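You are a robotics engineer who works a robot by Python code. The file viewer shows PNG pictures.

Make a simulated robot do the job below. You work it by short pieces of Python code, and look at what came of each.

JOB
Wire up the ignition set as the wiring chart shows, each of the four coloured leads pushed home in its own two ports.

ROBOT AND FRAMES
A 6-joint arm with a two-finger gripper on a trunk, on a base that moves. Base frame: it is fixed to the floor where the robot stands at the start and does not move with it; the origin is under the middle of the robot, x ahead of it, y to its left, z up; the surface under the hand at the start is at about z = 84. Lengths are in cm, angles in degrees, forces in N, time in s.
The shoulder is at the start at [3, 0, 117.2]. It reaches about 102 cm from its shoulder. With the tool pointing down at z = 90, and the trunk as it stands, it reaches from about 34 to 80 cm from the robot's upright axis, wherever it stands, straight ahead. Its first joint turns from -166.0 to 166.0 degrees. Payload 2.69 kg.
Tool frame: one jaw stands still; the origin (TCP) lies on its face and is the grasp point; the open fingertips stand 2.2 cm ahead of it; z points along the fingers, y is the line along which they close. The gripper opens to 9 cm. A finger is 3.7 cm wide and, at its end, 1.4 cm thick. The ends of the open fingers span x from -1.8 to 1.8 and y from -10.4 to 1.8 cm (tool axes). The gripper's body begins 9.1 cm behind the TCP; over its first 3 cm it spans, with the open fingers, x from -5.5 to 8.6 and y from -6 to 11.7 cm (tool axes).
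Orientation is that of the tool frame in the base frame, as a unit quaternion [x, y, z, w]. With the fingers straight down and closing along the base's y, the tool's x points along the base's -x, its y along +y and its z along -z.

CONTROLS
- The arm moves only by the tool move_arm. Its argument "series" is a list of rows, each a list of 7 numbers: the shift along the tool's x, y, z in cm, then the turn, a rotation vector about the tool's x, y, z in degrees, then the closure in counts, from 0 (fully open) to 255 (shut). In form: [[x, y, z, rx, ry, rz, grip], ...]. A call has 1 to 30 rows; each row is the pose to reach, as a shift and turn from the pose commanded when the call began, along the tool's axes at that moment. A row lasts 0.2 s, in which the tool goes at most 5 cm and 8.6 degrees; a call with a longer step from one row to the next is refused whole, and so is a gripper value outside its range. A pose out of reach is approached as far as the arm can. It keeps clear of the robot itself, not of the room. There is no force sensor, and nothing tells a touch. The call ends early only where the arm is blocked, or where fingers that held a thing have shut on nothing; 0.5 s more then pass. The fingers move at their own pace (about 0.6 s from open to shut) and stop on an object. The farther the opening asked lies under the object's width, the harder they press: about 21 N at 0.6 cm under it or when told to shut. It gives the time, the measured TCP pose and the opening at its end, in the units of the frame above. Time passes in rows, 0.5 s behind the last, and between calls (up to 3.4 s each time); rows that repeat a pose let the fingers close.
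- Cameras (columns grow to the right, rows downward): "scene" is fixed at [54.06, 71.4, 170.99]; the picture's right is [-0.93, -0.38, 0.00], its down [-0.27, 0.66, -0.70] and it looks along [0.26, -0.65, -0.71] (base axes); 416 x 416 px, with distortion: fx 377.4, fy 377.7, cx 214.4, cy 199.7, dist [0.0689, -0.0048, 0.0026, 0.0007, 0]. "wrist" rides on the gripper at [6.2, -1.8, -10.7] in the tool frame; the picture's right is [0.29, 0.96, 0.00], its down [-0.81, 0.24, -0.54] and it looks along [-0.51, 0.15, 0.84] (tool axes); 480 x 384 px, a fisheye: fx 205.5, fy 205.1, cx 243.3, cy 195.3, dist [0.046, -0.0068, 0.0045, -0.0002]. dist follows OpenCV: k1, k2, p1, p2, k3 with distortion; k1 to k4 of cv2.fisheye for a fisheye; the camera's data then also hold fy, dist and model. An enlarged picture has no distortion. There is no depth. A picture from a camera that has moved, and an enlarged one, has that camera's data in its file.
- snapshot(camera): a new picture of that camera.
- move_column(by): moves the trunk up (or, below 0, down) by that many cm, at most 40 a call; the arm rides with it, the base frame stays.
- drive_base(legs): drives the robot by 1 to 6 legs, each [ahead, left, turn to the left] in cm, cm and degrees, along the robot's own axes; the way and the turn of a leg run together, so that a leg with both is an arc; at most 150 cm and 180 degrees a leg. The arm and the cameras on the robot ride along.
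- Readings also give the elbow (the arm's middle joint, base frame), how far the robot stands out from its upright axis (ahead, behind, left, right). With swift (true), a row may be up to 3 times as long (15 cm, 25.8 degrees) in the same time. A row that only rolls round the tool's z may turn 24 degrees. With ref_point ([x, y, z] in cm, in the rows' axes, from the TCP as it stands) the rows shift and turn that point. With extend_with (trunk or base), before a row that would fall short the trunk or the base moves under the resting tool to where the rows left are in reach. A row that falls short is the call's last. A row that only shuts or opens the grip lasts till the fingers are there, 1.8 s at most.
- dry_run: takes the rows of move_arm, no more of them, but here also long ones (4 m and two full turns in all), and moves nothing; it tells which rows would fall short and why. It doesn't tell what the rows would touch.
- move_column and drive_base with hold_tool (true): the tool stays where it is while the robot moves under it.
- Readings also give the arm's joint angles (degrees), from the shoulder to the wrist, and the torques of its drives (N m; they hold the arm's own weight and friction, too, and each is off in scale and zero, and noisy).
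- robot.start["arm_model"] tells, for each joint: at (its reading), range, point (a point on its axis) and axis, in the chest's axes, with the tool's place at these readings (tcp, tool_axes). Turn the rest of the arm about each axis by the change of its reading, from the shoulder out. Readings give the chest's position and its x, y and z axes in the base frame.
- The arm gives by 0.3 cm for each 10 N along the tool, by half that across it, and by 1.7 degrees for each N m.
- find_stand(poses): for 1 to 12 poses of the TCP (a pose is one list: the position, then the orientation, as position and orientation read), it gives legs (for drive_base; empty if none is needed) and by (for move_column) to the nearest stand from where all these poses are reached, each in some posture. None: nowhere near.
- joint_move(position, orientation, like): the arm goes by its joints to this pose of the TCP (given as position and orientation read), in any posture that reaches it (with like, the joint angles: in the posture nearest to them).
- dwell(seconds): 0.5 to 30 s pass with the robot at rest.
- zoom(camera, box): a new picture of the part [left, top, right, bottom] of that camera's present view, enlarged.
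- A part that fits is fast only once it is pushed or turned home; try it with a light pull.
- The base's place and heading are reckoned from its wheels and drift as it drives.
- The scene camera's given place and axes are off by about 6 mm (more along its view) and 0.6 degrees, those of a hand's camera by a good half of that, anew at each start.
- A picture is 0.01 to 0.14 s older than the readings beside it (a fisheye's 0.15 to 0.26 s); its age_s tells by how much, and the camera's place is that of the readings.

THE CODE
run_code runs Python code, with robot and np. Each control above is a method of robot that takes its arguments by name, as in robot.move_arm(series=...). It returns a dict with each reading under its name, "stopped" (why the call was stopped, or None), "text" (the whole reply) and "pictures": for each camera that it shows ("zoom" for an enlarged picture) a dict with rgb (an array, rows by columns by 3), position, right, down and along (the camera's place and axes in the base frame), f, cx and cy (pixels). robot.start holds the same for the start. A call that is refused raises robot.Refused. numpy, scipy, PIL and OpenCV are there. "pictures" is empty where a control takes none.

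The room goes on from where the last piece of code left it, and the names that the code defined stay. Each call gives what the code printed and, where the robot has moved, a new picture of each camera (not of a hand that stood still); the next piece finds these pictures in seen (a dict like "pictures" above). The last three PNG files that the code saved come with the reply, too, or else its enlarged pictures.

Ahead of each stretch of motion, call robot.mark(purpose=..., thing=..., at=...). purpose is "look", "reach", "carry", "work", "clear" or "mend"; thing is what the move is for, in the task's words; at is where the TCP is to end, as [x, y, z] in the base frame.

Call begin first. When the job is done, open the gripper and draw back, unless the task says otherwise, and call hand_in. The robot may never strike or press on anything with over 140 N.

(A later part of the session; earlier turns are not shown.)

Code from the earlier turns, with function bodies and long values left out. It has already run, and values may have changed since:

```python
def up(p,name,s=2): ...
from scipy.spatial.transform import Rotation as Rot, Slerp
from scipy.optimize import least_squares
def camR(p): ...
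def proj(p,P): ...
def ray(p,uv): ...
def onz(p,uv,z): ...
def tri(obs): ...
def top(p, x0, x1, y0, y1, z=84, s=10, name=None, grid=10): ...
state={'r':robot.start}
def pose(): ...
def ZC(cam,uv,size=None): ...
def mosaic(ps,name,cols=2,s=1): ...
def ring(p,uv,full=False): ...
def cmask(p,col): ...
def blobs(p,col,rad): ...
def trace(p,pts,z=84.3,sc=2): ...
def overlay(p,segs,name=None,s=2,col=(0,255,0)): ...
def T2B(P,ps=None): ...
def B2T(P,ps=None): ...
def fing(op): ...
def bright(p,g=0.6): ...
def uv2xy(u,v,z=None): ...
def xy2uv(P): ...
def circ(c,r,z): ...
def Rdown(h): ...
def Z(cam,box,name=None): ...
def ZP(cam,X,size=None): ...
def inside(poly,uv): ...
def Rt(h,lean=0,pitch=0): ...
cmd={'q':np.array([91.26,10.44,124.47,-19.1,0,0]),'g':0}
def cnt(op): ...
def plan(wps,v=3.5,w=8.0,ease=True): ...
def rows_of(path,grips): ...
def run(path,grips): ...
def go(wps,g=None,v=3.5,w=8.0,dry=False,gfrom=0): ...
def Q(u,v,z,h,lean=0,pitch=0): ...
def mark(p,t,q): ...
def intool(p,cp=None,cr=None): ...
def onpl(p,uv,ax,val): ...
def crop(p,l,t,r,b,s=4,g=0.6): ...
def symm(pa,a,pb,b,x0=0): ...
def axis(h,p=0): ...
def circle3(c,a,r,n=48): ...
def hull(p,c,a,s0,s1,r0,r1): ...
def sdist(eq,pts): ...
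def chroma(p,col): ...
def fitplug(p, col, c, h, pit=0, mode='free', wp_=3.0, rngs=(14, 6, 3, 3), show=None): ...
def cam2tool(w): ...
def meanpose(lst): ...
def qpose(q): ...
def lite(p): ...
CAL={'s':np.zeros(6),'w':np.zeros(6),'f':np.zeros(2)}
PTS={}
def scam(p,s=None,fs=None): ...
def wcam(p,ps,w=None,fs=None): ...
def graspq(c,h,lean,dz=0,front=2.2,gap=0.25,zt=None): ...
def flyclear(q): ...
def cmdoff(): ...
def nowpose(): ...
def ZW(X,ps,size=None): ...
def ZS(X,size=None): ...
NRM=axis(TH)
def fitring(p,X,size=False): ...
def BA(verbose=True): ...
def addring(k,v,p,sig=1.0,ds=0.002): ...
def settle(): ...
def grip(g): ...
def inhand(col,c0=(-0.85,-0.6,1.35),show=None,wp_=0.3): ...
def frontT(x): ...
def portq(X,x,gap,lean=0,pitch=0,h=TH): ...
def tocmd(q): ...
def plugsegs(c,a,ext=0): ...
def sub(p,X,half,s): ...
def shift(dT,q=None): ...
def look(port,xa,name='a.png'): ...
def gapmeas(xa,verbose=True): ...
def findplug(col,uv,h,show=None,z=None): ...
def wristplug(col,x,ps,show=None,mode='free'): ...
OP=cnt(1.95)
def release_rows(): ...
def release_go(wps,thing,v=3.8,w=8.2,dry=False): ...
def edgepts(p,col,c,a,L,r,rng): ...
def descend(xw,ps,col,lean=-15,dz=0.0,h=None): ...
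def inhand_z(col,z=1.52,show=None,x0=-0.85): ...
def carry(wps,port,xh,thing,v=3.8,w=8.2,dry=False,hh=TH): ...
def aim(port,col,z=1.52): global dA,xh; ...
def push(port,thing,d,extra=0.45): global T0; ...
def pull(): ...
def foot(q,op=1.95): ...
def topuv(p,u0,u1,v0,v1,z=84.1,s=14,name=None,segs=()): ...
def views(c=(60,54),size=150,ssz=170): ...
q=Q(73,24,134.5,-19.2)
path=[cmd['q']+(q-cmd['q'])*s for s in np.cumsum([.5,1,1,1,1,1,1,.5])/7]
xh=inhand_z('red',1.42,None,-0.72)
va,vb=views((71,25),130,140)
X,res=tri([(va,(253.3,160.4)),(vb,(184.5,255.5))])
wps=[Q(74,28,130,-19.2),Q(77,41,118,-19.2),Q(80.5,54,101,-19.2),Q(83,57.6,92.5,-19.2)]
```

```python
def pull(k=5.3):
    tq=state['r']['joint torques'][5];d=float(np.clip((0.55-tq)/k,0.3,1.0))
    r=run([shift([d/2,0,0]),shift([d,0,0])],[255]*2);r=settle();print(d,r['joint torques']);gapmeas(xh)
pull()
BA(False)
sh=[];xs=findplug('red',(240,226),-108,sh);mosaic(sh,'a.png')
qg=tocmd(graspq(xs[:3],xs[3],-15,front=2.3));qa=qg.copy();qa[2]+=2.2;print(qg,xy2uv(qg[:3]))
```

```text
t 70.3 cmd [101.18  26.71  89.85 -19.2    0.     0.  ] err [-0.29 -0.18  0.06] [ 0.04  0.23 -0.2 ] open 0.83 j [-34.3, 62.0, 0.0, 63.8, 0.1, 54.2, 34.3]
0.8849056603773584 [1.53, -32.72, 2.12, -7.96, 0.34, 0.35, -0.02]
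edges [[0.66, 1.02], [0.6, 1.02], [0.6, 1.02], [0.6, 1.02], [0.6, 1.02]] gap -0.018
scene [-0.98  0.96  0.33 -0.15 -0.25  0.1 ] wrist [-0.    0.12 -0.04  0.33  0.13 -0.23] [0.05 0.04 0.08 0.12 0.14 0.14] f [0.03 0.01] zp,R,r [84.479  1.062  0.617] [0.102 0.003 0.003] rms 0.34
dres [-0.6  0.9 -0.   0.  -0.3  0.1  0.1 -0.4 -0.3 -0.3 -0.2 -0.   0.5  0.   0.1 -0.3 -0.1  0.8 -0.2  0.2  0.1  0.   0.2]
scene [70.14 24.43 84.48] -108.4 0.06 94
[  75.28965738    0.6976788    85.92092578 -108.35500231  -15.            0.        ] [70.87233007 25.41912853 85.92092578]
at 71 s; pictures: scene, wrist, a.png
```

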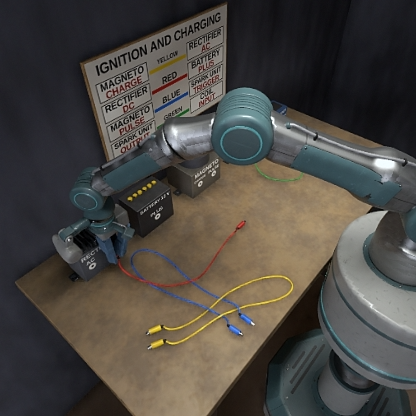

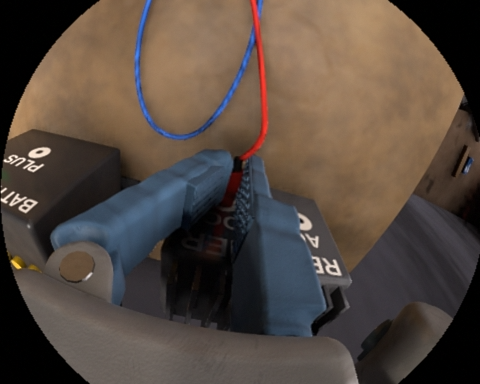

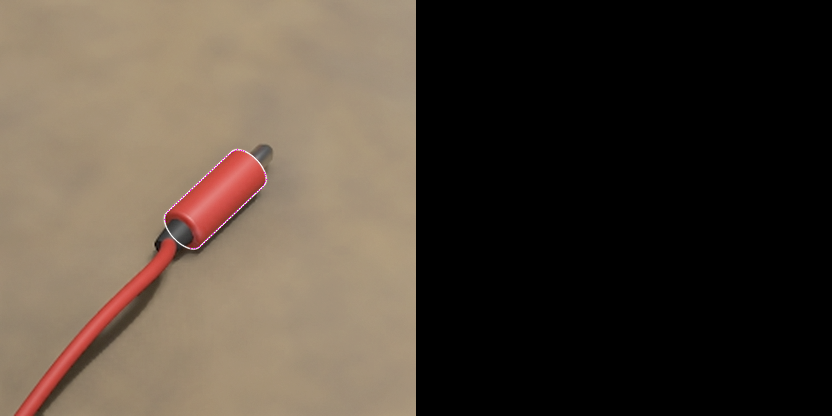

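```python
r=run([shift([0.12,0,0])],[255]);r=settle();print(r['joint torques']);gapmeas(xh)
AM=robot.start['arm_model']
def fk(j,dz=0):
    R=Rot.identity();t=np.zeros(3)
    for i in range(7):
        a=np.array(AM['axis'][i],float)
        if not a.any(): continue
        Ri=Rot.from_rotvec(a/np.linalg.norm(a)*np.radians(j[i]-AM['at'][i]));p=np.array(AM['point'][i])
        t=t+R.apply(p-Ri.apply(p));R=R*Ri
    C=Rot.from_matrix(np.array(state['r']['chest axes']).T)
    return C.apply(t+R.apply(AM['tcp']))+state['r']['chest position']+np.array([0,0,dz]),C*R*Rot.from_matrix(np.array(AM['tool_axes']).T)
def ik(q,j0,dz=0):
    t,R=qpose(q)
    def f(j):
        a,b=fk(j,dz);return np.r_[a-t,(b*R.inv()).as_rotvec(degrees=True),1e-4*(j-j0)]
    s=least_squares(f,np.array(j0,float));return s.x,np.linalg.norm(s.fun[:6])
def ikpath(path,dz=0,every=1):
    j=np.array(state['r']['joint angles'])
    for i,q in enumerate(path):
        j,e=ik(q,j,dz)
        if i%every==0 or i>=len(path)-2: print(xy2uv(q[:3]).round(1),q[3:5].round(0),j.round(0),round(e,2))
print(fk(state['r']['joint angles'])[0],state['r']['position'])
wps=[Q(80,50,95,-30,0),Q(72.5,29,93,-95,-11),qa,qg]
ikpath(plan(wps),every=2);ikpath(plan(wps),-8,every=4)
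zz=scam(Z('scene',[216,180,416,416]));c0=np.array(state['r']['robot x, y, heading'][:2])
overlay(zz,[circ(c0,15,z) for z in(80,90,100)],'a.png')
```

```text
t 71.2 cmd [101.07  26.75  89.85 -19.2    0.     0.  ] err [-0.19 -0.22  0.06] [ 0.02  0.11 -0.2 ] open 0.83 j [-34.4, 61.7, 0.0, 64.3, -0.1, 53.7, 34.4]
[0.53, -32.41, 2.09, -6.28, 0.93, 1.25, 0.01]
edges [[0.61, 1.03], [0.6, 1.03], [0.6, 1.02], [0.6, 1.02], [0.6, 1.02]] gap -0.016
[100.67098619  26.60393179  90.32549281] [100.88, 26.53, 89.91]
[85.7 57.4 90.7] [-20.   0.] [-34.  60.   0.  67.   0.  53.  35.] 0.0
[81.9 52.9 94.1] [-25.   0.] [-33.  50.   0.  83.   0.  47.  39.] 0.0
[78.6 47.1 95. ] [-36.  -0.] [-30.  42.   0.  97.   0.  40.  46.] 0.0
[76.5 41.6 94.7] [-51.  -2.] [-25.  38.   0. 108.   2.  33.  55.] 0.0
[75.1 37.  94.3] [-67.  -5.] [-21.  34.   0. 116.   5.  25.  64.] 0.0
[73.8 32.7 93.8] [-82.  -8.] [-17.  32.   0. 123.   5.  17.  74.] 0.0
[72.3 28.4 92.7] [-97. -12.] [-13.  31.   0. 130.  -1.   8.  92.] 0.0
[70.9 25.4 87.6] [-108.  -15.] [ -11.   37.    0.  135. -160.    7.  260.] 0.0
[70.9 25.4 85.9] [-108.  -15.] [ -11.   40.    0.  134. -164.    9.  264.] 0.0
[85.7 57.4 90.7] [-20.   0.] [-34.  54.  -0.  67.   0.  59.  35.] 0.0
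[78.6 47.1 95. ] [-36.  -0.] [-30.  35.   0.  95.   0.  49.  46.] 0.0
[75.1 37.  94.3] [-67.  -5.] [-21.  26.   0. 114.   3.  35.  66.] 0.0
[72.3 28.4 92.7] [-97. -12.] [-13.  20.   0. 129.  -0.  19.  91.] 0.0
[70.9 25.4 87.6] [-108.  -15.] [-11.  25.   0. 136. -27.   5. 127.] 0.0
[70.9 25.4 85.9] [-108.  -15.] [-11.  27.   0. 136. -49.   3. 148.] 0.0
at 72 s; pictures: scene, wrist, a.png
```

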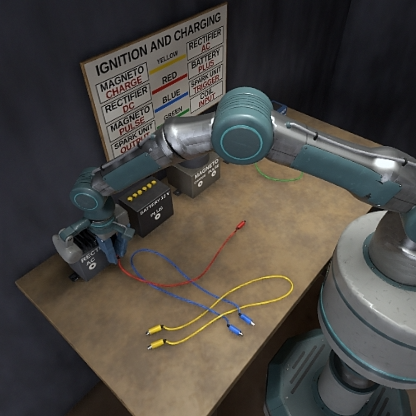

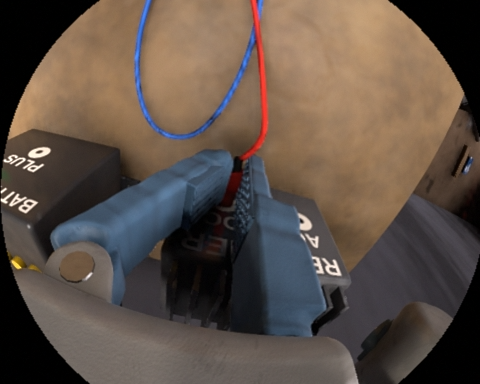

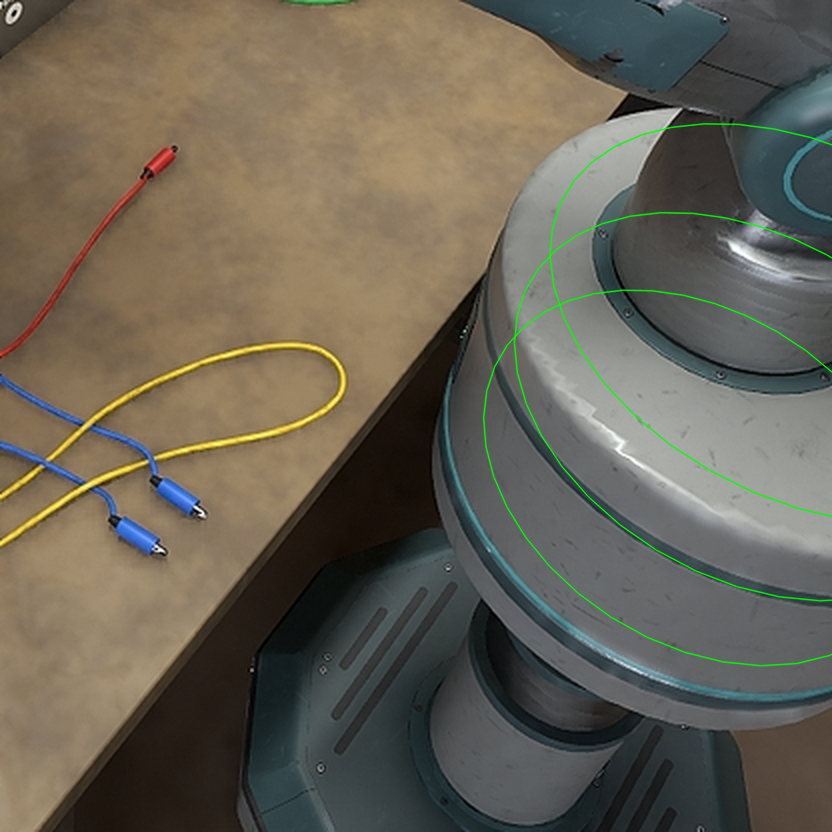

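```python
def fitcirc(p,pts,c):
    f=lambda v:[np.linalg.norm(onz(p,np.array(q)/2,v[1])[:2]-c)-v[0] for q in pts]
    s=least_squares(f,[18,85]);return s.x.round(1),s.fun.round(2)
for c in (c0,np.array(state['r']['chest position'][:2])):
    print(fitcirc(zz,[(447,400),(447,465),(487,550),(560,620),(650,670),(750,695),(820,695)],c),fitcirc(zz,[(490,270),(487,330),(520,410),(600,500),(700,567),(800,603)],c))
print([xy2uv(onz(zz,np.array(q)/2,83.86)).round(1) for q in[(56,830),(300,515),(490,272),(630,93)]])
zq=scam(ZC('scene',(328,275)));up(bright(zq),'a.png')
```

```text
(array([17.7, 80.5]), array([ 0.06,  0.55,  0.55,  0.07, -0.32, -0.51, -0.41])) (array([17.9, 95.1]), array([-0.13,  0.18,  0.1 , -0.09, -0.04, -0.02]))
(array([17.1, 80.4]), array([-0.26,  0.17,  0.23, -0.09, -0.22, -0.09,  0.25])) (array([17. , 94.6]), array([-0.08,  0.04, -0.15, -0.25,  0.05,  0.39]))
[array([43. , 68. , 83.9]), array([43.4, 42.5, 83.9]), array([43.8, 15.7, 83.9]), array([44.1, -9.9, 83.9])]
at 72 s; pictures: a.png
```

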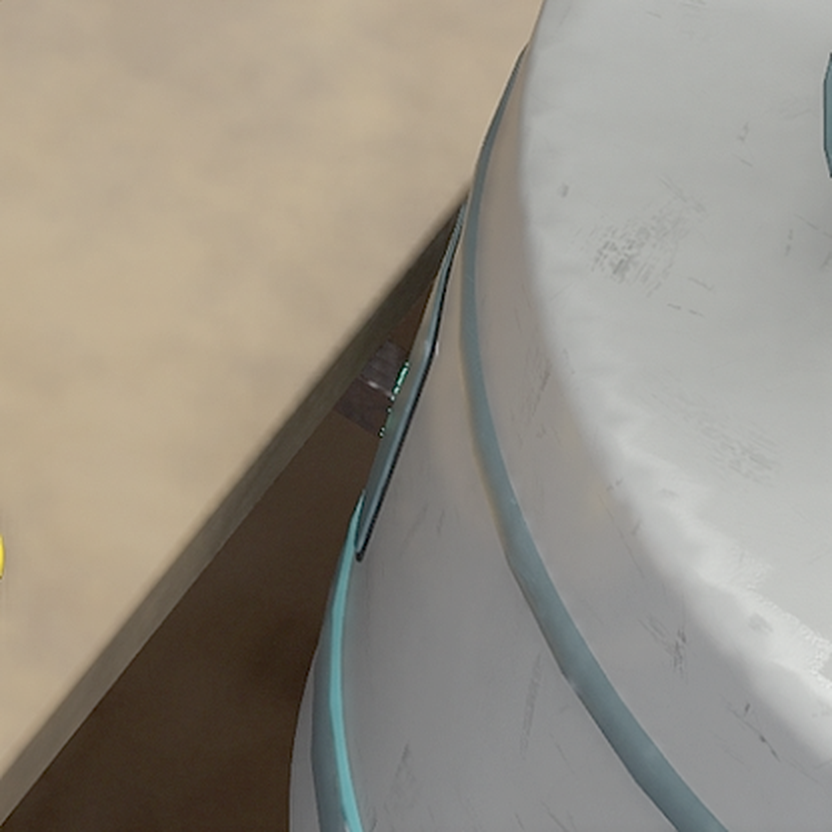

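```python
def toq(t,R,href):
    e=(Rot.from_quat([0,1,0,0]).inv()*R).as_euler('ZXY',degrees=True);h=-e[0];h=href+((h-href+180)%360-180);return np.r_[t,h,e[1],e[2]]
print(toq(*qpose(np.array([1,2,3,-100,-15,3.])),-90))
def jpath(q0,j0,q1,j1,n):
    j0,_=ik(q0,j0);j1,_=ik(q1,j1);print(j0.round(0),j1.round(0))
    return [toq(*fk(j0+(j1-j0)*s),q0[3]) for s in np.linspace(0,1,n+1)[1:-1]]+[q1]
up1=shift([0.6,0.3,-2.6]);q0=cmd['q'].copy()
qm=Q(73,30,93,-92,-9)
cmd['q']=up1;pa=list(plan([Q(80,50,95,-30,0),qm],v=4,w=8.2,ease=False));cmd['q']=q0
pb=jpath(qm,[-13,31,0,130,0,12,90],qa,[-11,37,0,135,20,-7,80],3)
for q in pb: print(xy2uv(q[:3]).round(1),q[3:].round(1))
pc=jpath(qg,[-11,40,0,134,16,-9,84],Q(73,26,91,-98,-6),[-11,31,0,130,0,12,90],3)
print(robot.dry_run(series=rows_of([up1]+pa+pb+[qg]+pc,[OP]*40))['text'])
```

```text
[   1.    2.    3. -100.  -15.    3.]
[-14.  32.   0. 126.   2.  13.  85.] [-11.  37.  -0. 135.  22.  -7.  78.]
[72.4 29.1 91.2] [-97.4 -11.1   1.2]
[71.7 27.6 89.6] [-103.   -13.1    1.2]
[70.9 25.4 88.1] [-108.4  -15.     0. ]
[-11.  40.  -0. 134.  16.  -9.  84.] [ -9.  34.   0. 126.   1.  14.  87.]
every row is in reach
at 72 s; pictures: scene, wrist
```

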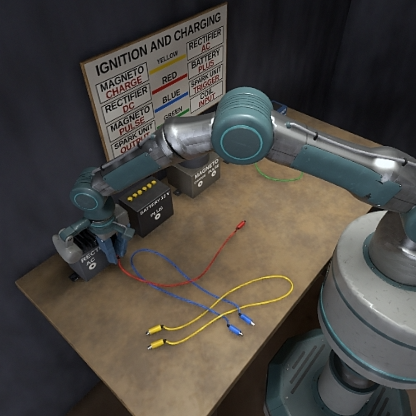

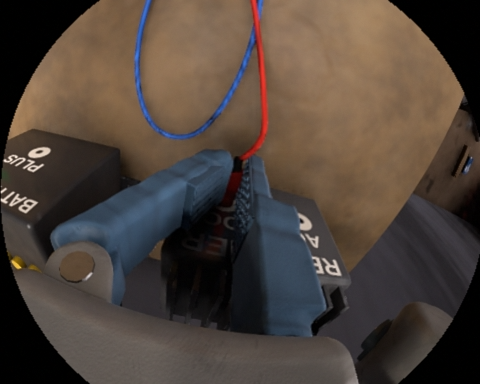

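```python
release_go([qa],'red lead')
mark('reach','red lead',qg)
r=run(pa+pb,[OP]*40);settle();ps=nowpose();print(state['r']['joint angles'])
sh=[];xw=wristplug('red',xs,ps,sh,'free');xw=wristplug('red',xs,ps,sh,'z')
sh.append(ZS(PTS['DC']-2*NRM,36)['rgb']);mosaic(sh,'a.png',cols=3)
```

```text
t 73.1 cmd [100.6   27.23  92.45 -19.2    0.     0.  ] err [-0.44 -0.11  0.03] [ 0.   0.  -0.2] open 1.93 j [-35.0, 58.9, 0.0, 66.0, -0.1, 54.9, 35.0]
t 77.4 cmd [  75.29    0.7    88.12 -108.36  -15.      0.  ] err [-0.32 -0.14  0.15] [ 0.26  0.04 -0.38] open 1.93 j [-10.6, 35.7, 0.0, 135.4, 23.0, -6.2, 76.5]
[-10.6, 35.7, 0.0, 135.4, 23.0, -6.2, 76.5]
wrist [70.09 24.46 84.39] [-108.4   -0. ] 0.06 49
wrist [70.06 24.51 84.48] [-108.4   -0. ] 0.12 49
at 78 s; pictures: scene, wrist, a.png
```

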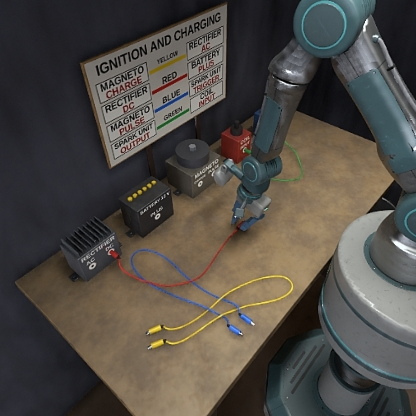

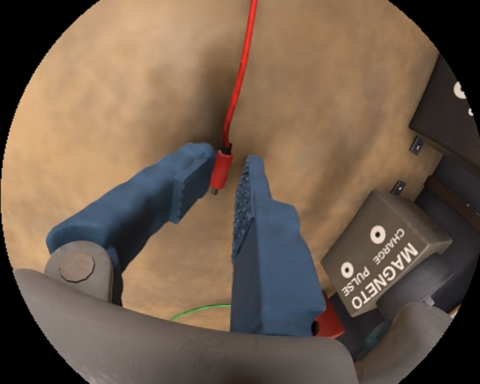

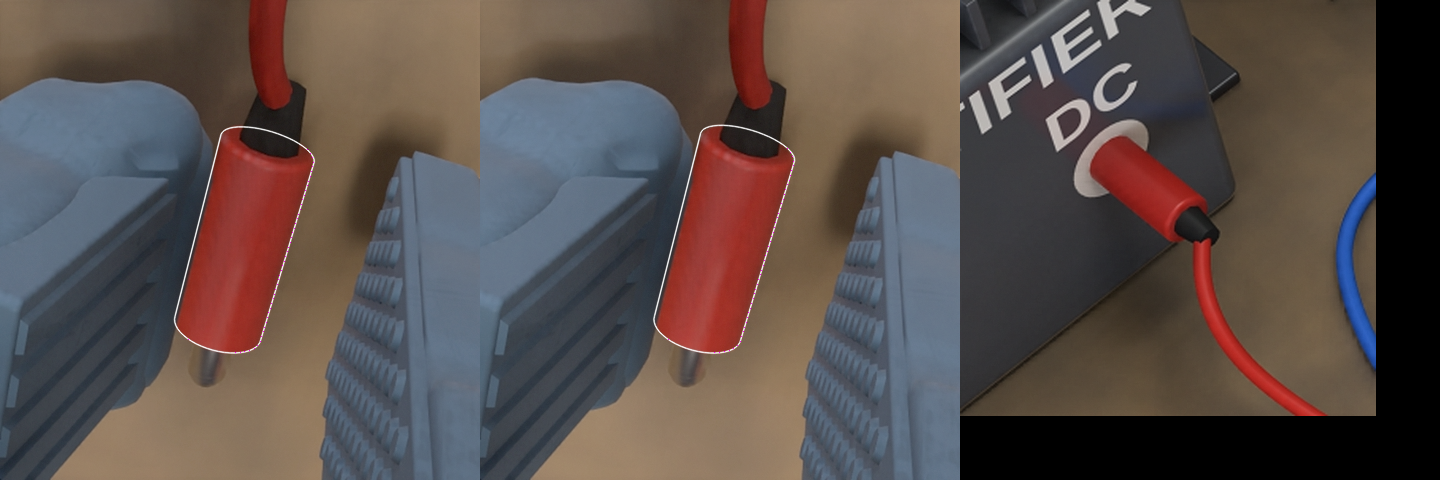

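```python
CAL['zp']=84.40
graspq.__defaults__=(0,2.27,0.25,None)
xw=wristplug('red',xs,ps,None,'z')
xh=descend(xw,ps,'red')
```

```text
wrist [70.06 24.51 84.48] [-108.3   -0. ] 0.1 49
d [ 0.04  0.21 -2.31  0.01  0.    0.  ]
t 79.7 cmd [  75.33    0.9    85.81 -108.34  -15.      0.  ] err [-0.35 -0.03  0.31] [ 0.24 -0.12 -0.39] open 0.77 j [-11.2, 39.3, 0.0, 134.8, 18.3, -9.2, 81.7]
[1.82, -18.3, 1.54, -2.8, 0.43, -0.64, -0.1]
in hand [ -0.93  -0.6    1.52 179.94   0.06] 0.29 47
plug z 84.44700917851293
at 80 s; pictures: scene, wrist, a.png
```

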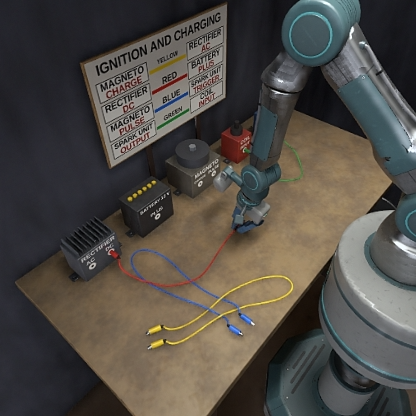

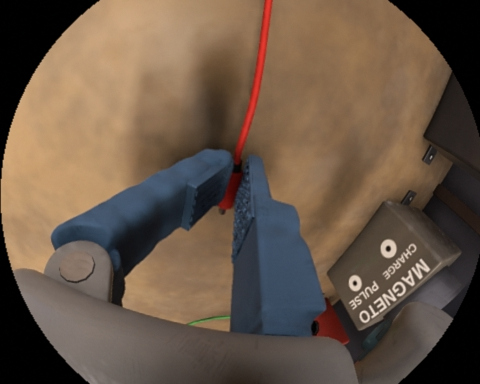

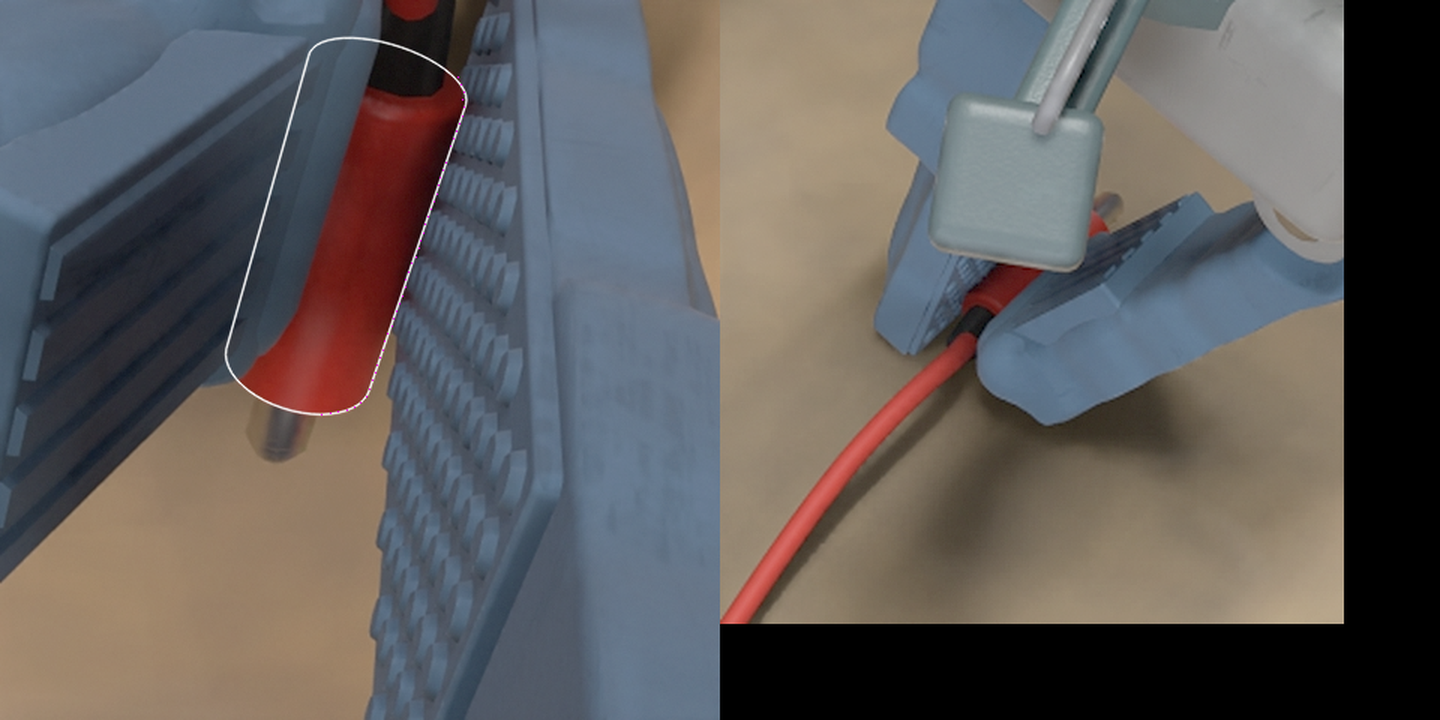

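```python
xh=inhand_z('red',1.49,None,-0.9)
qm=Q(73,27,91,-96,-6)
pc=jpath(cmd['q'],state['r']['joint angles'],qm,[-11,31,0,130,0,12,90],3)
for q in pc: print(xy2uv(q[:3]).round(1),q[3:].round(1))
qp=tocmd(portq(PTS['PLUS'],xh,2.2));q0=cmd['q'].copy();cmd['q']=qm;pa=list(plan([Q(78.5,37.5,91.5,-45,0),qp],v=3.5,w=8.2,ease=False));cmd['q']=q0
print(robot.dry_run(series=rows_of(pc+pa,[255]*40))['text'])
mark('carry','red lead',qp);r=run(pc+pa,[255]*40);settle()
aim('PLUS','red',1.49)
up(ZS(uv2xy(68,48,85),170),'b.png')
```

```text
in hand [ -0.9   -0.61   1.49 179.86  -0.  ] 0.34 49 open 0.77
[-11.  40.   0. 134.  18.  -9.  82.] [-11.  35.  -0. 125.   1.  15.  87.]
[71.7 26.8 87.3] [-104.3  -12.     1.2]
[72.4 27.2 89. ] [-100.1   -9.1    1.1]
[73. 27. 91.] [-96.  -6.   0.]
every row is in reach
t 83.0 cmd [ 93.59  11.26  89.65 -19.2    0.     0.  ] err [-0.29  0.14  0.04] [ 0.07 -0.25  0.03] open 0.77 j [-22.3, 49.7, 0.0, 91.4, -0.1, 38.5, 22.4]
in hand [ -0.9   -0.6    1.49 180.1   -0.  ] 0.31 41 open 0.77
[88.9  40.62 88.37] [88.94 40.62 88.29] 0.21 d [-2.23 -0.13 -0.21]
at 83 s; pictures: scene, wrist, a.png, b.png
```

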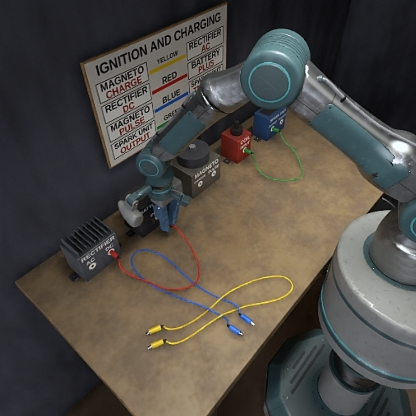

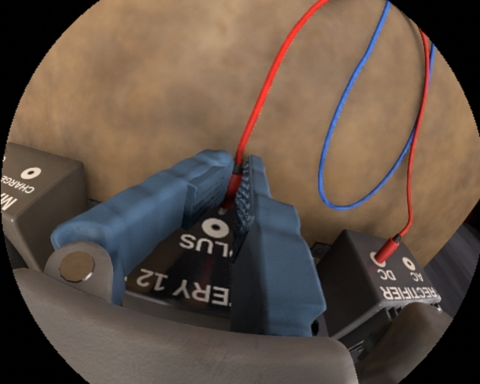

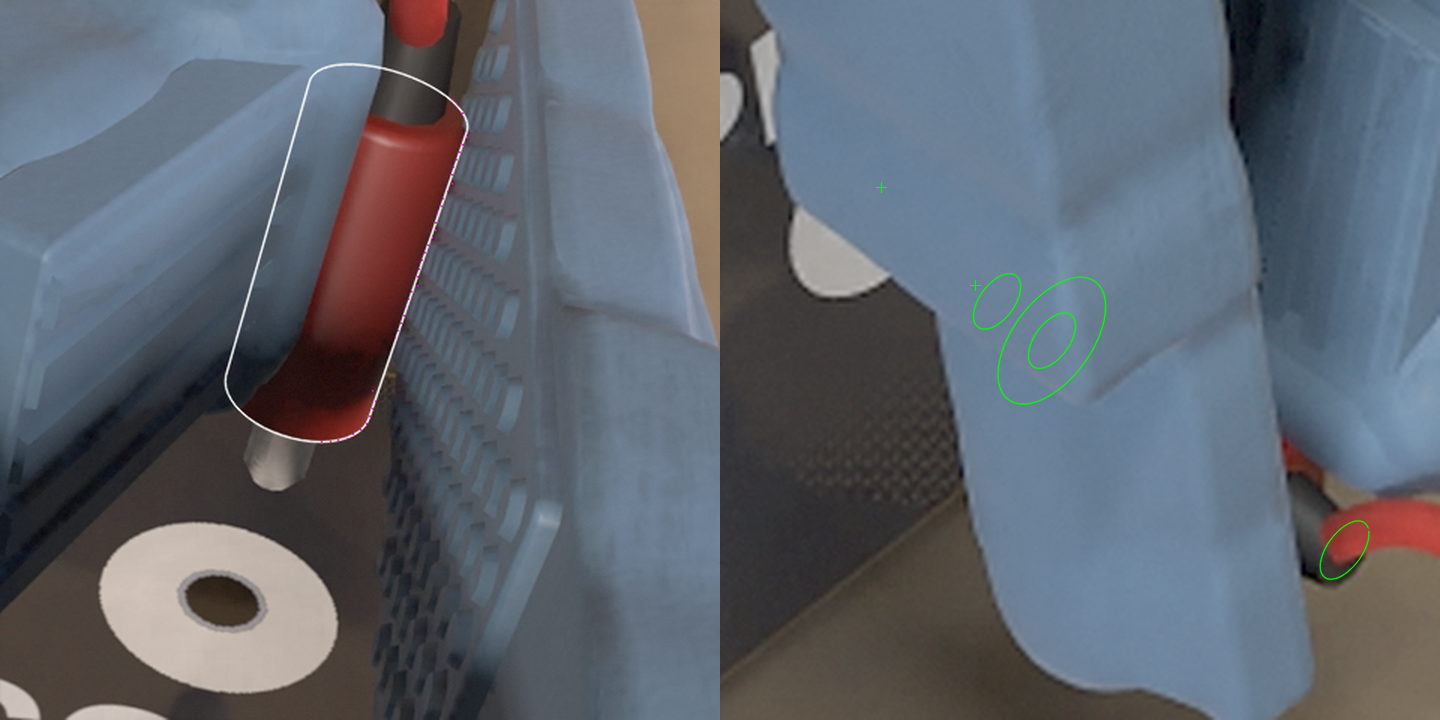

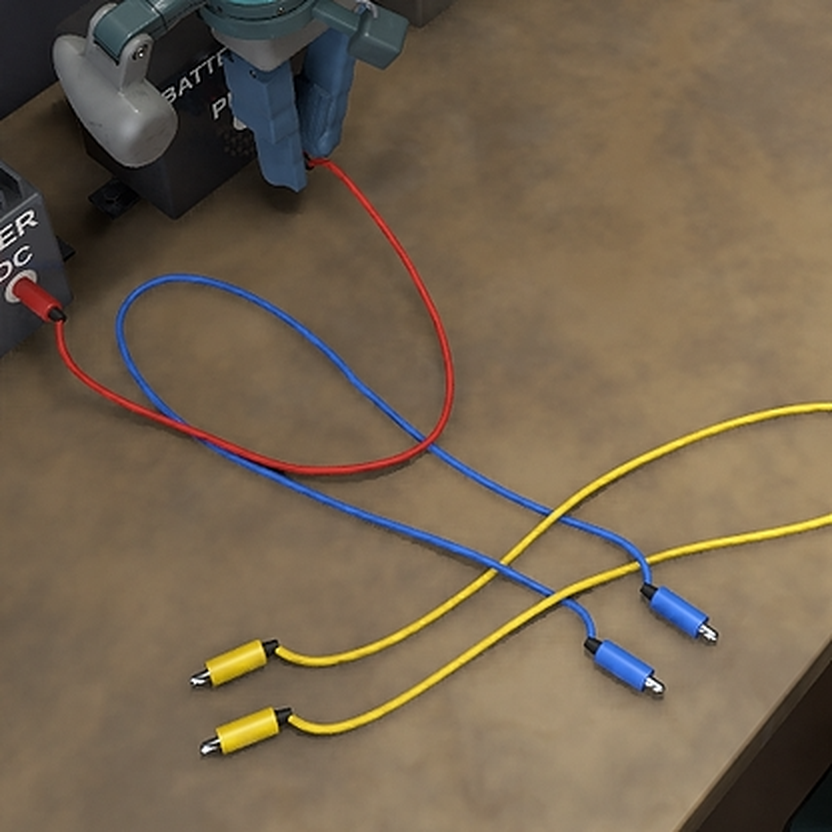

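```python
push('PLUS','red lead',np.array([dA[0],dA[1],dA[2]-0.05]),0.62)
```

```text
t 84.9 cmd [ 96.24  10.2   89.91 -19.2    0.     0.  ] err [-0.92  0.35 -0.11] [ 0.45  0.62 -0.31] open 0.73 j [-21.3, 52.5, 0.0, 84.9, -0.1, 43.3, 21.3]
[2.09, -29.43, 1.91, -6.85, 0.3, -0.04, -0.07] [9.07, -30.02, 1.92, -13.55, -1.28, -3.28, 0.0]
edges [[0.59, 1.02], [0.58, 1.02], [0.59, 1.02], [0.59, 1.02], [0.6, 1.02]] gap -0.01
at 85 s; pictures: scene, wrist, a.png
```

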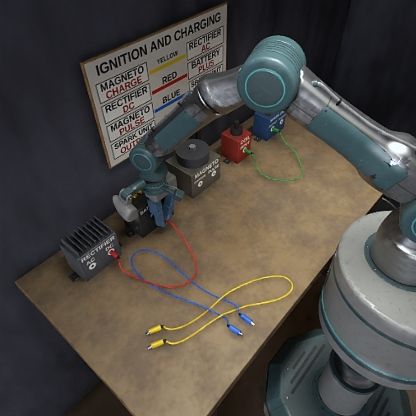

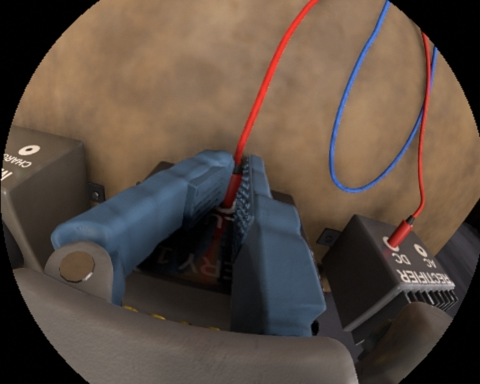

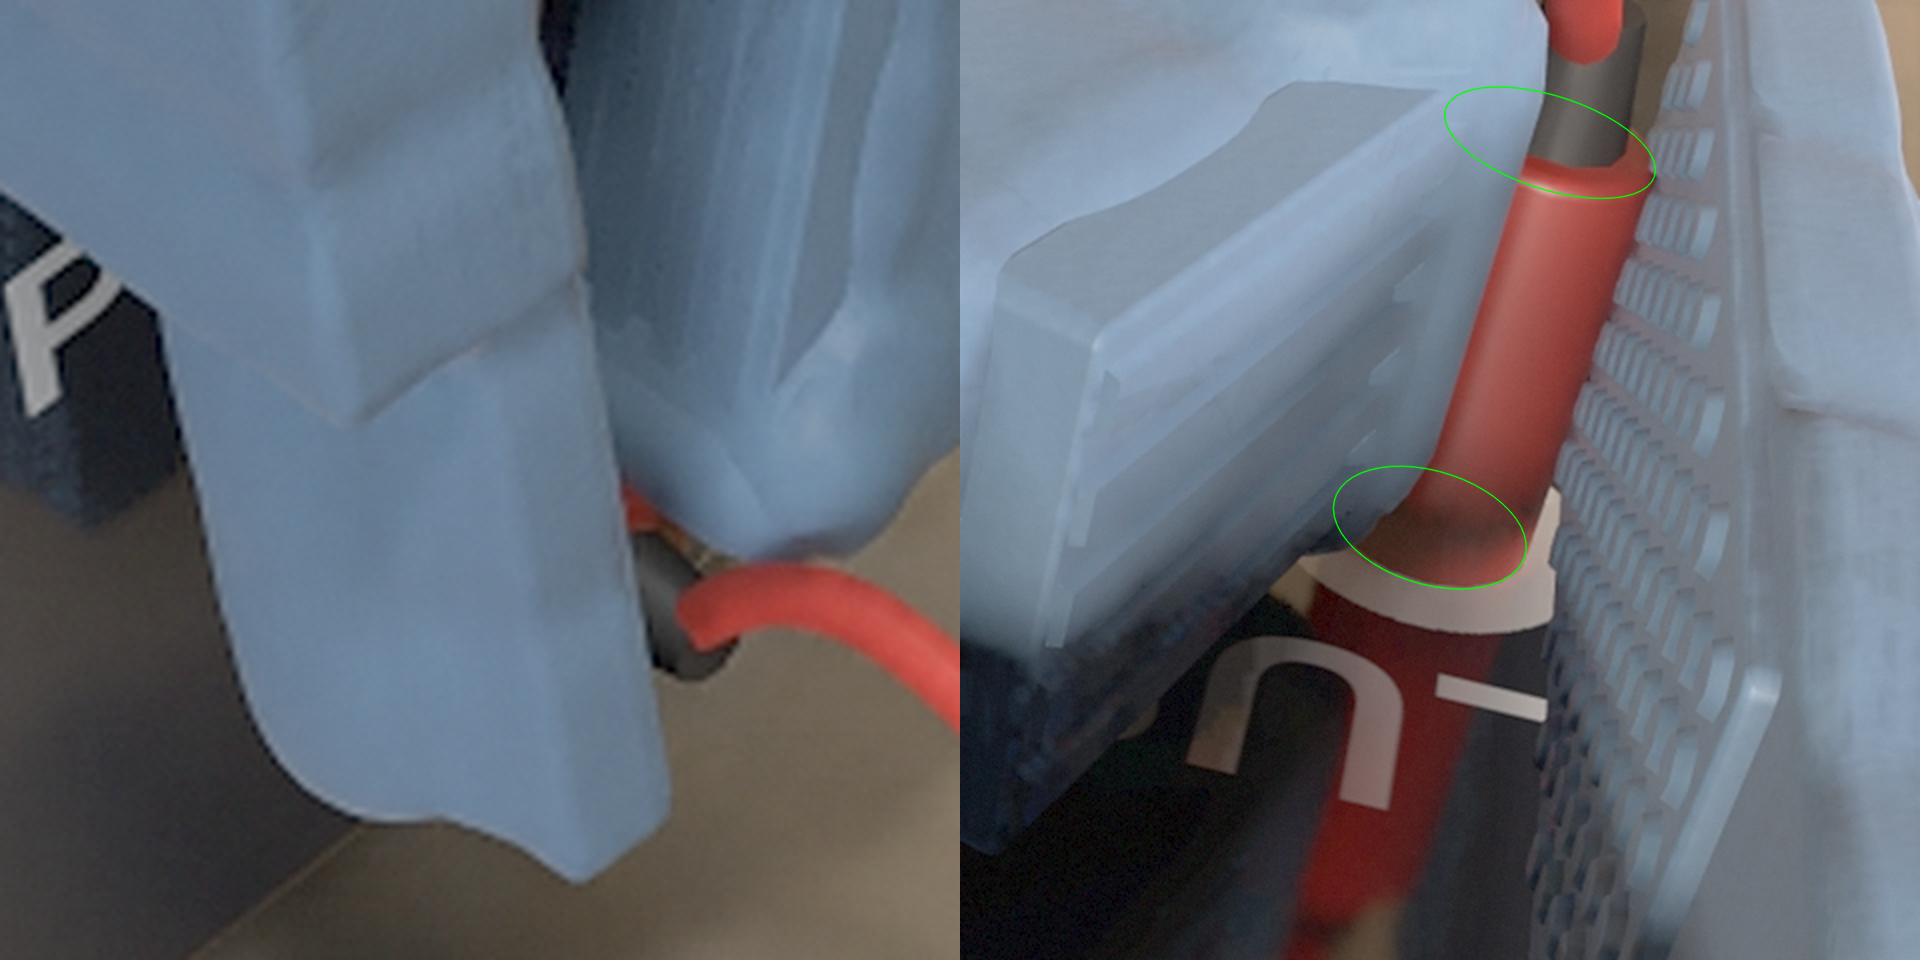

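```python
pull(4.6)
BA(False);CAL['zp']=84.40
sh=[];XP={}
for k,col,uv,h in[('y1','yellow',(153,330),50),('y2','yellow',(156,344),50),('b1','blue',(235,330),168),('b2','blue',(247,320),168)]: XP[k]=findplug(col,uv,h,sh,84.45)
mosaic(sh,'a.png')
zt=scam(Z('scene',[105,200,305,400]));topuv(zt,42,92,15,80,s=16,name='b.png')
```

```text
t 86.1 cmd [ 95.45  10.47  89.91 -19.2    0.     0.  ] err [-0.15  0.07 -0.14] [ 0.24  0.07 -0.33] open 0.73 j [-21.4, 51.8, 0.0, 86.4, -0.2, 41.8, 21.3]
0.832608695652174 [4.79, -28.18, 2.37, -5.19, -0.09, 1.09, 0.11]
edges [[0.6, 1.04], [0.6, 1.04], [0.6, 1.04], [0.6, 1.05], [0.62, 1.04]] gap -0.004
scene [-1.    0.96  0.33 -0.15 -0.26  0.1 ] wrist [-0.01  0.12 -0.03  0.33  0.13 -0.23] [0.05 0.04 0.08 0.12 0.14 0.14] f [0.04 0.01] zp,R,r [84.486  1.062  0.617] [0.1   0.003 0.003] rms 0.34
dres [-0.7  0.9 -0.   0.  -0.3  0.1  0.1 -0.4 -0.4 -0.3 -0.2 -0.   0.5  0.   0.1 -0.3 -0.1  0.8 -0.2  0.2  0.1  0.1  0.2  0.1]
scene [65.16 63.69 84.45] 47.6 0.21 96
scene [61.92 65.66 84.45] 62.4 1.33 27
scene [50.69 51.17 84.45] 167.1 0.16 92
scene [50.4  47.16 84.45] 164.3 0.15 92
at 87 s; pictures: scene, wrist, a.png, b.png
```

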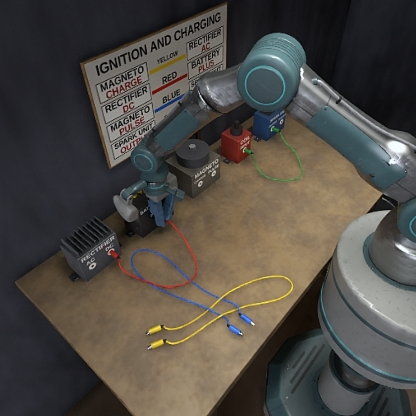

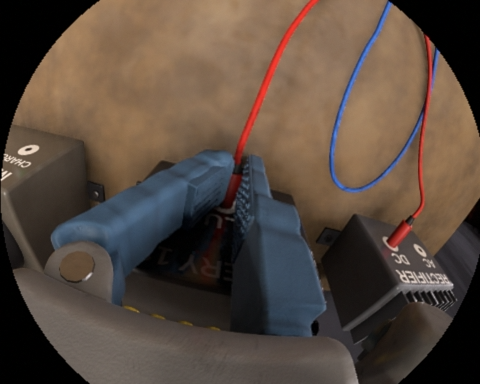

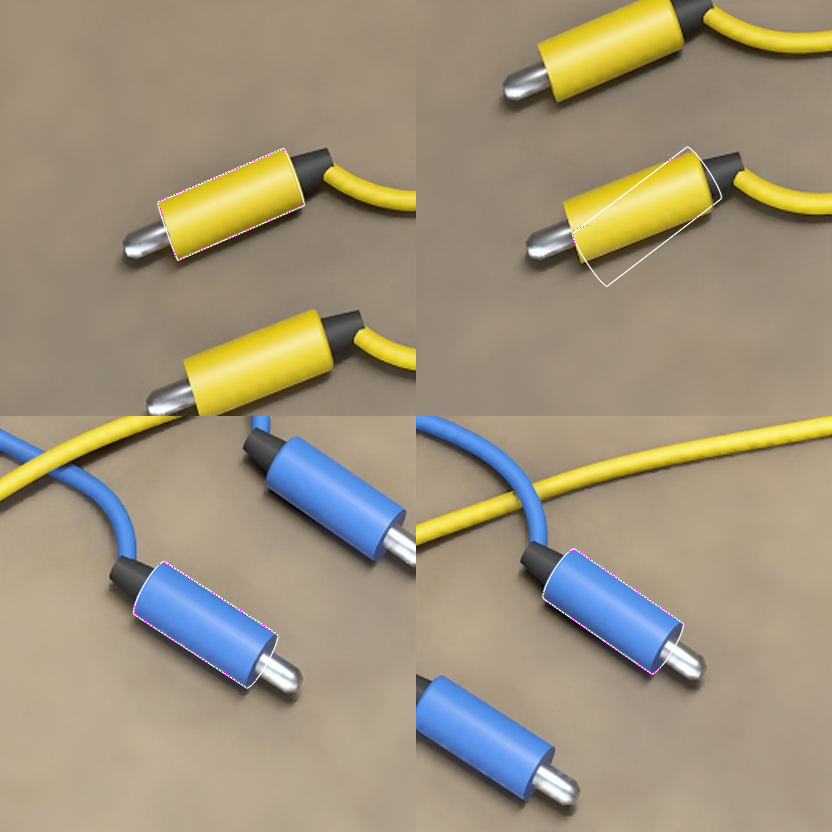

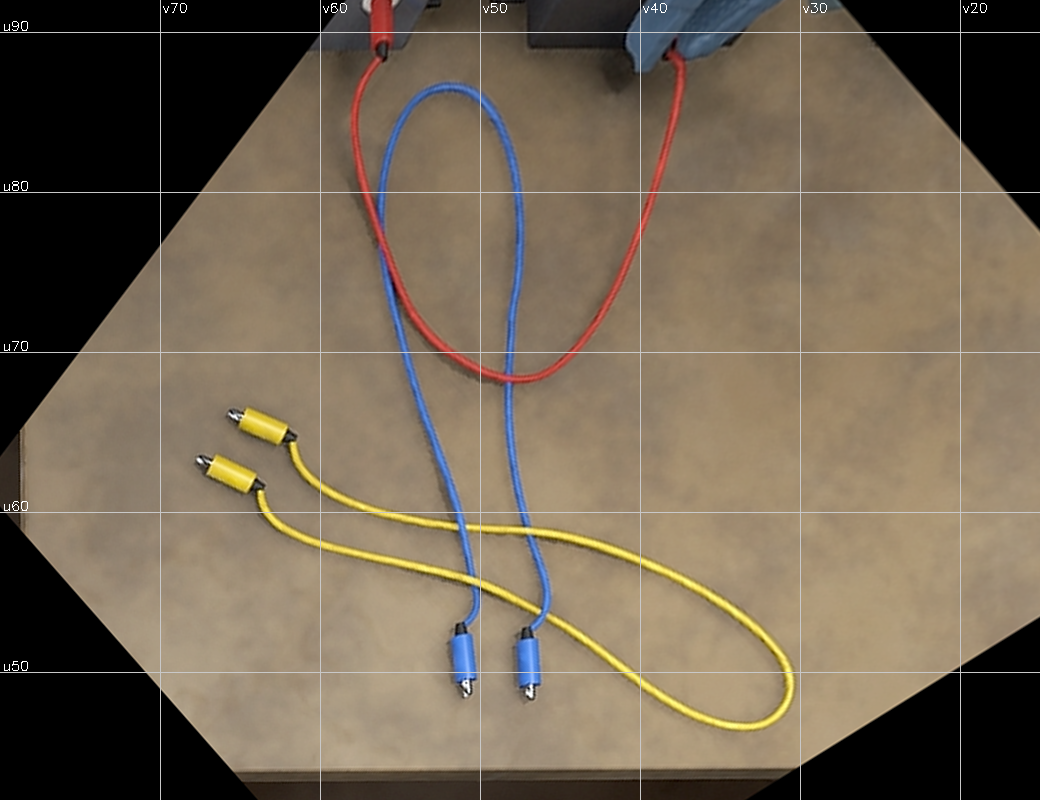

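```python
xs=XP['b2'];qg=tocmd(graspq(xs[:3],xs[3],-15));qa=qg.copy();qa[2]+=2.2
wps=[Q(80,42,97,5,0),Q(62,46,99,95,-6),Q(52.5,46.5,93,152,-14),qa]
release_go(wps+[qg],'red lead',dry=True)
ikpath(plan(wps+[qg]),every=4)
```

```text
26 would fall short: row 25, 26 (row 25: joint 6 at its end (1 is at the shoulder); short by 1.0 cm and 99.0 degrees; another posture of the arm reaches the last pose; with extend_with the robot looks for a place from which the rows are in reach)
[85.6 41.4 91.2] [-16.   0.] [-22.  50.   0.  88.   0.  42.  18.] 0.0
[77.8 42.4 97.4] [15. -0.] [-26.  37.  -0. 103.   0.  40.  -8.] 0.0
[71.3 43.9 98.4] [45. -2.] [-30.  31.  -0. 112.   2.  38. -36.] 0.0
[65.5 45.4 98.9] [76. -4.] [-35.  28.  -0. 117.   3.  39. -63.] 0.0
[59.8 46.1 98.7] [107.  -7.] [-41.  26.  -0. 121.   1.  40. -85.] 0.0
[54.4 46.2 95.6] [137. -12.] [ -49.   29.   -0.  126.   -6.   37. -102.] 0.0
[51.6 46.9 87.6] [164. -15.] [ -57.   40.    0.  127.  -20.   27. -108.] 0.0
[51.6 46.9 85.9] [164. -15.] [ -57.   42.    0.  126.  -21.   25. -106.] 0.0
at 87 s; pictures: scene, wrist
```

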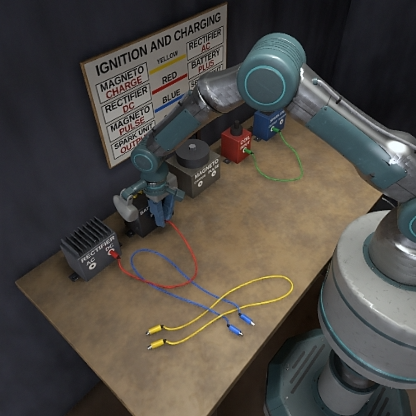

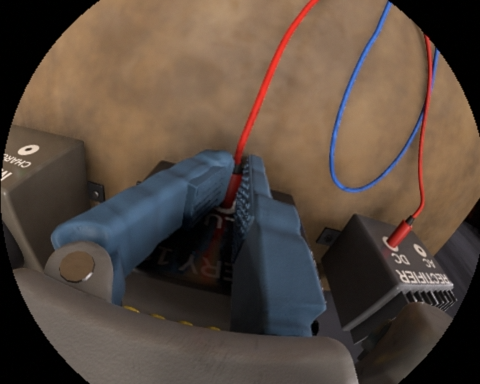

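```python
def rows_of(path,grips):
    q=cmd['q'];R=Rt(*q[3:]);out=[];prev=np.zeros(3)
    for x,g in zip(path,grips):
        rv=(R.inv()*Rt(*x[3:])).as_rotvec(degrees=True);n=np.linalg.norm(rv)
        if n>90:
            alt=rv*(n-360)/n
            if np.linalg.norm(alt-prev)<np.linalg.norm(rv-prev): rv=alt
        prev=rv
        out.append([float(a) for a in R.inv().apply(x[:3]-q[:3])]+[float(a) for a in rv]+[int(round(g))])
    return out
release_go(wps+[qg],'red lead',dry=True)
```

```text
26 every row is in reach
at 87 s; pictures: scene, wrist
```

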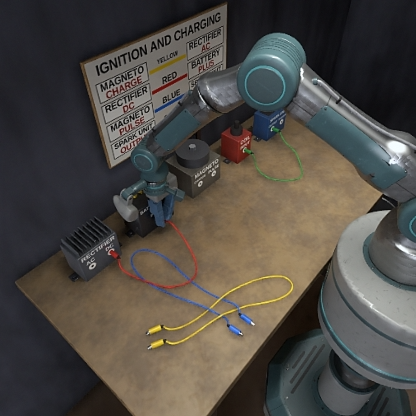

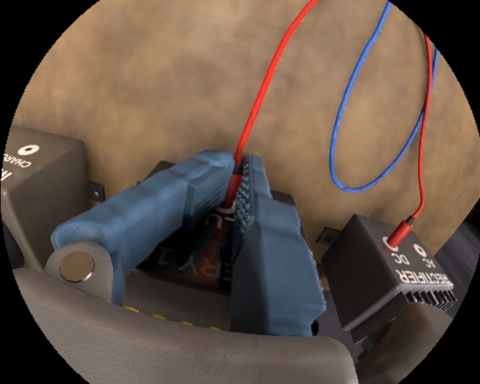

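```python
release_go(wps,'red lead')
mark('reach','blue lead',qg)
r=go(wps,v=4.2,w=8.3);settle();ps=nowpose()
sh=[];xw=wristplug('blue',xs,ps,sh,'free');x0=xs.copy();x0[2]=84.40;xw=wristplug('blue',x0,ps,sh,'z')
sh.append(ZS(PTS['PLUS']-2*NRM,36)['rgb']);mosaic(sh,'a.png',cols=3)
overlay(ZW(xw[:3]-axis(xw[3])*1.5,ps,170),[np.c_[f[:,:2],np.full(len(f),84.1)] for f in foot(graspq(xw[:3],xw[3],-15))],'b.png')
```

```text
t 88.0 cmd [ 94.99  10.95  92.51 -19.2    0.     0.  ] err [-0.36 -0.03 -0.05] [ 0.23 -0.04  0.03] open 1.89 j [-21.9, 48.5, 0.0, 88.3, -0.3, 43.1, 22.3]
t 93.4 cmd [ 64.16  27.36  88.09 164.33 -15.     0.  ] err [-0.45  0.   -0.07] [-0.09  0.02 -0.24] open 1.89 j [-56.7, 38.3, 0.0, 127.9, -19.7, 27.3, -108.1]
wrist [53.02 49.04 88.96] [169.2   0. ] 1.1 24
wrist [50.19 47.3  84.4 ] [167.8   0. ] 0.76 31
at 94 s; pictures: scene, wrist, a.png, b.png
```

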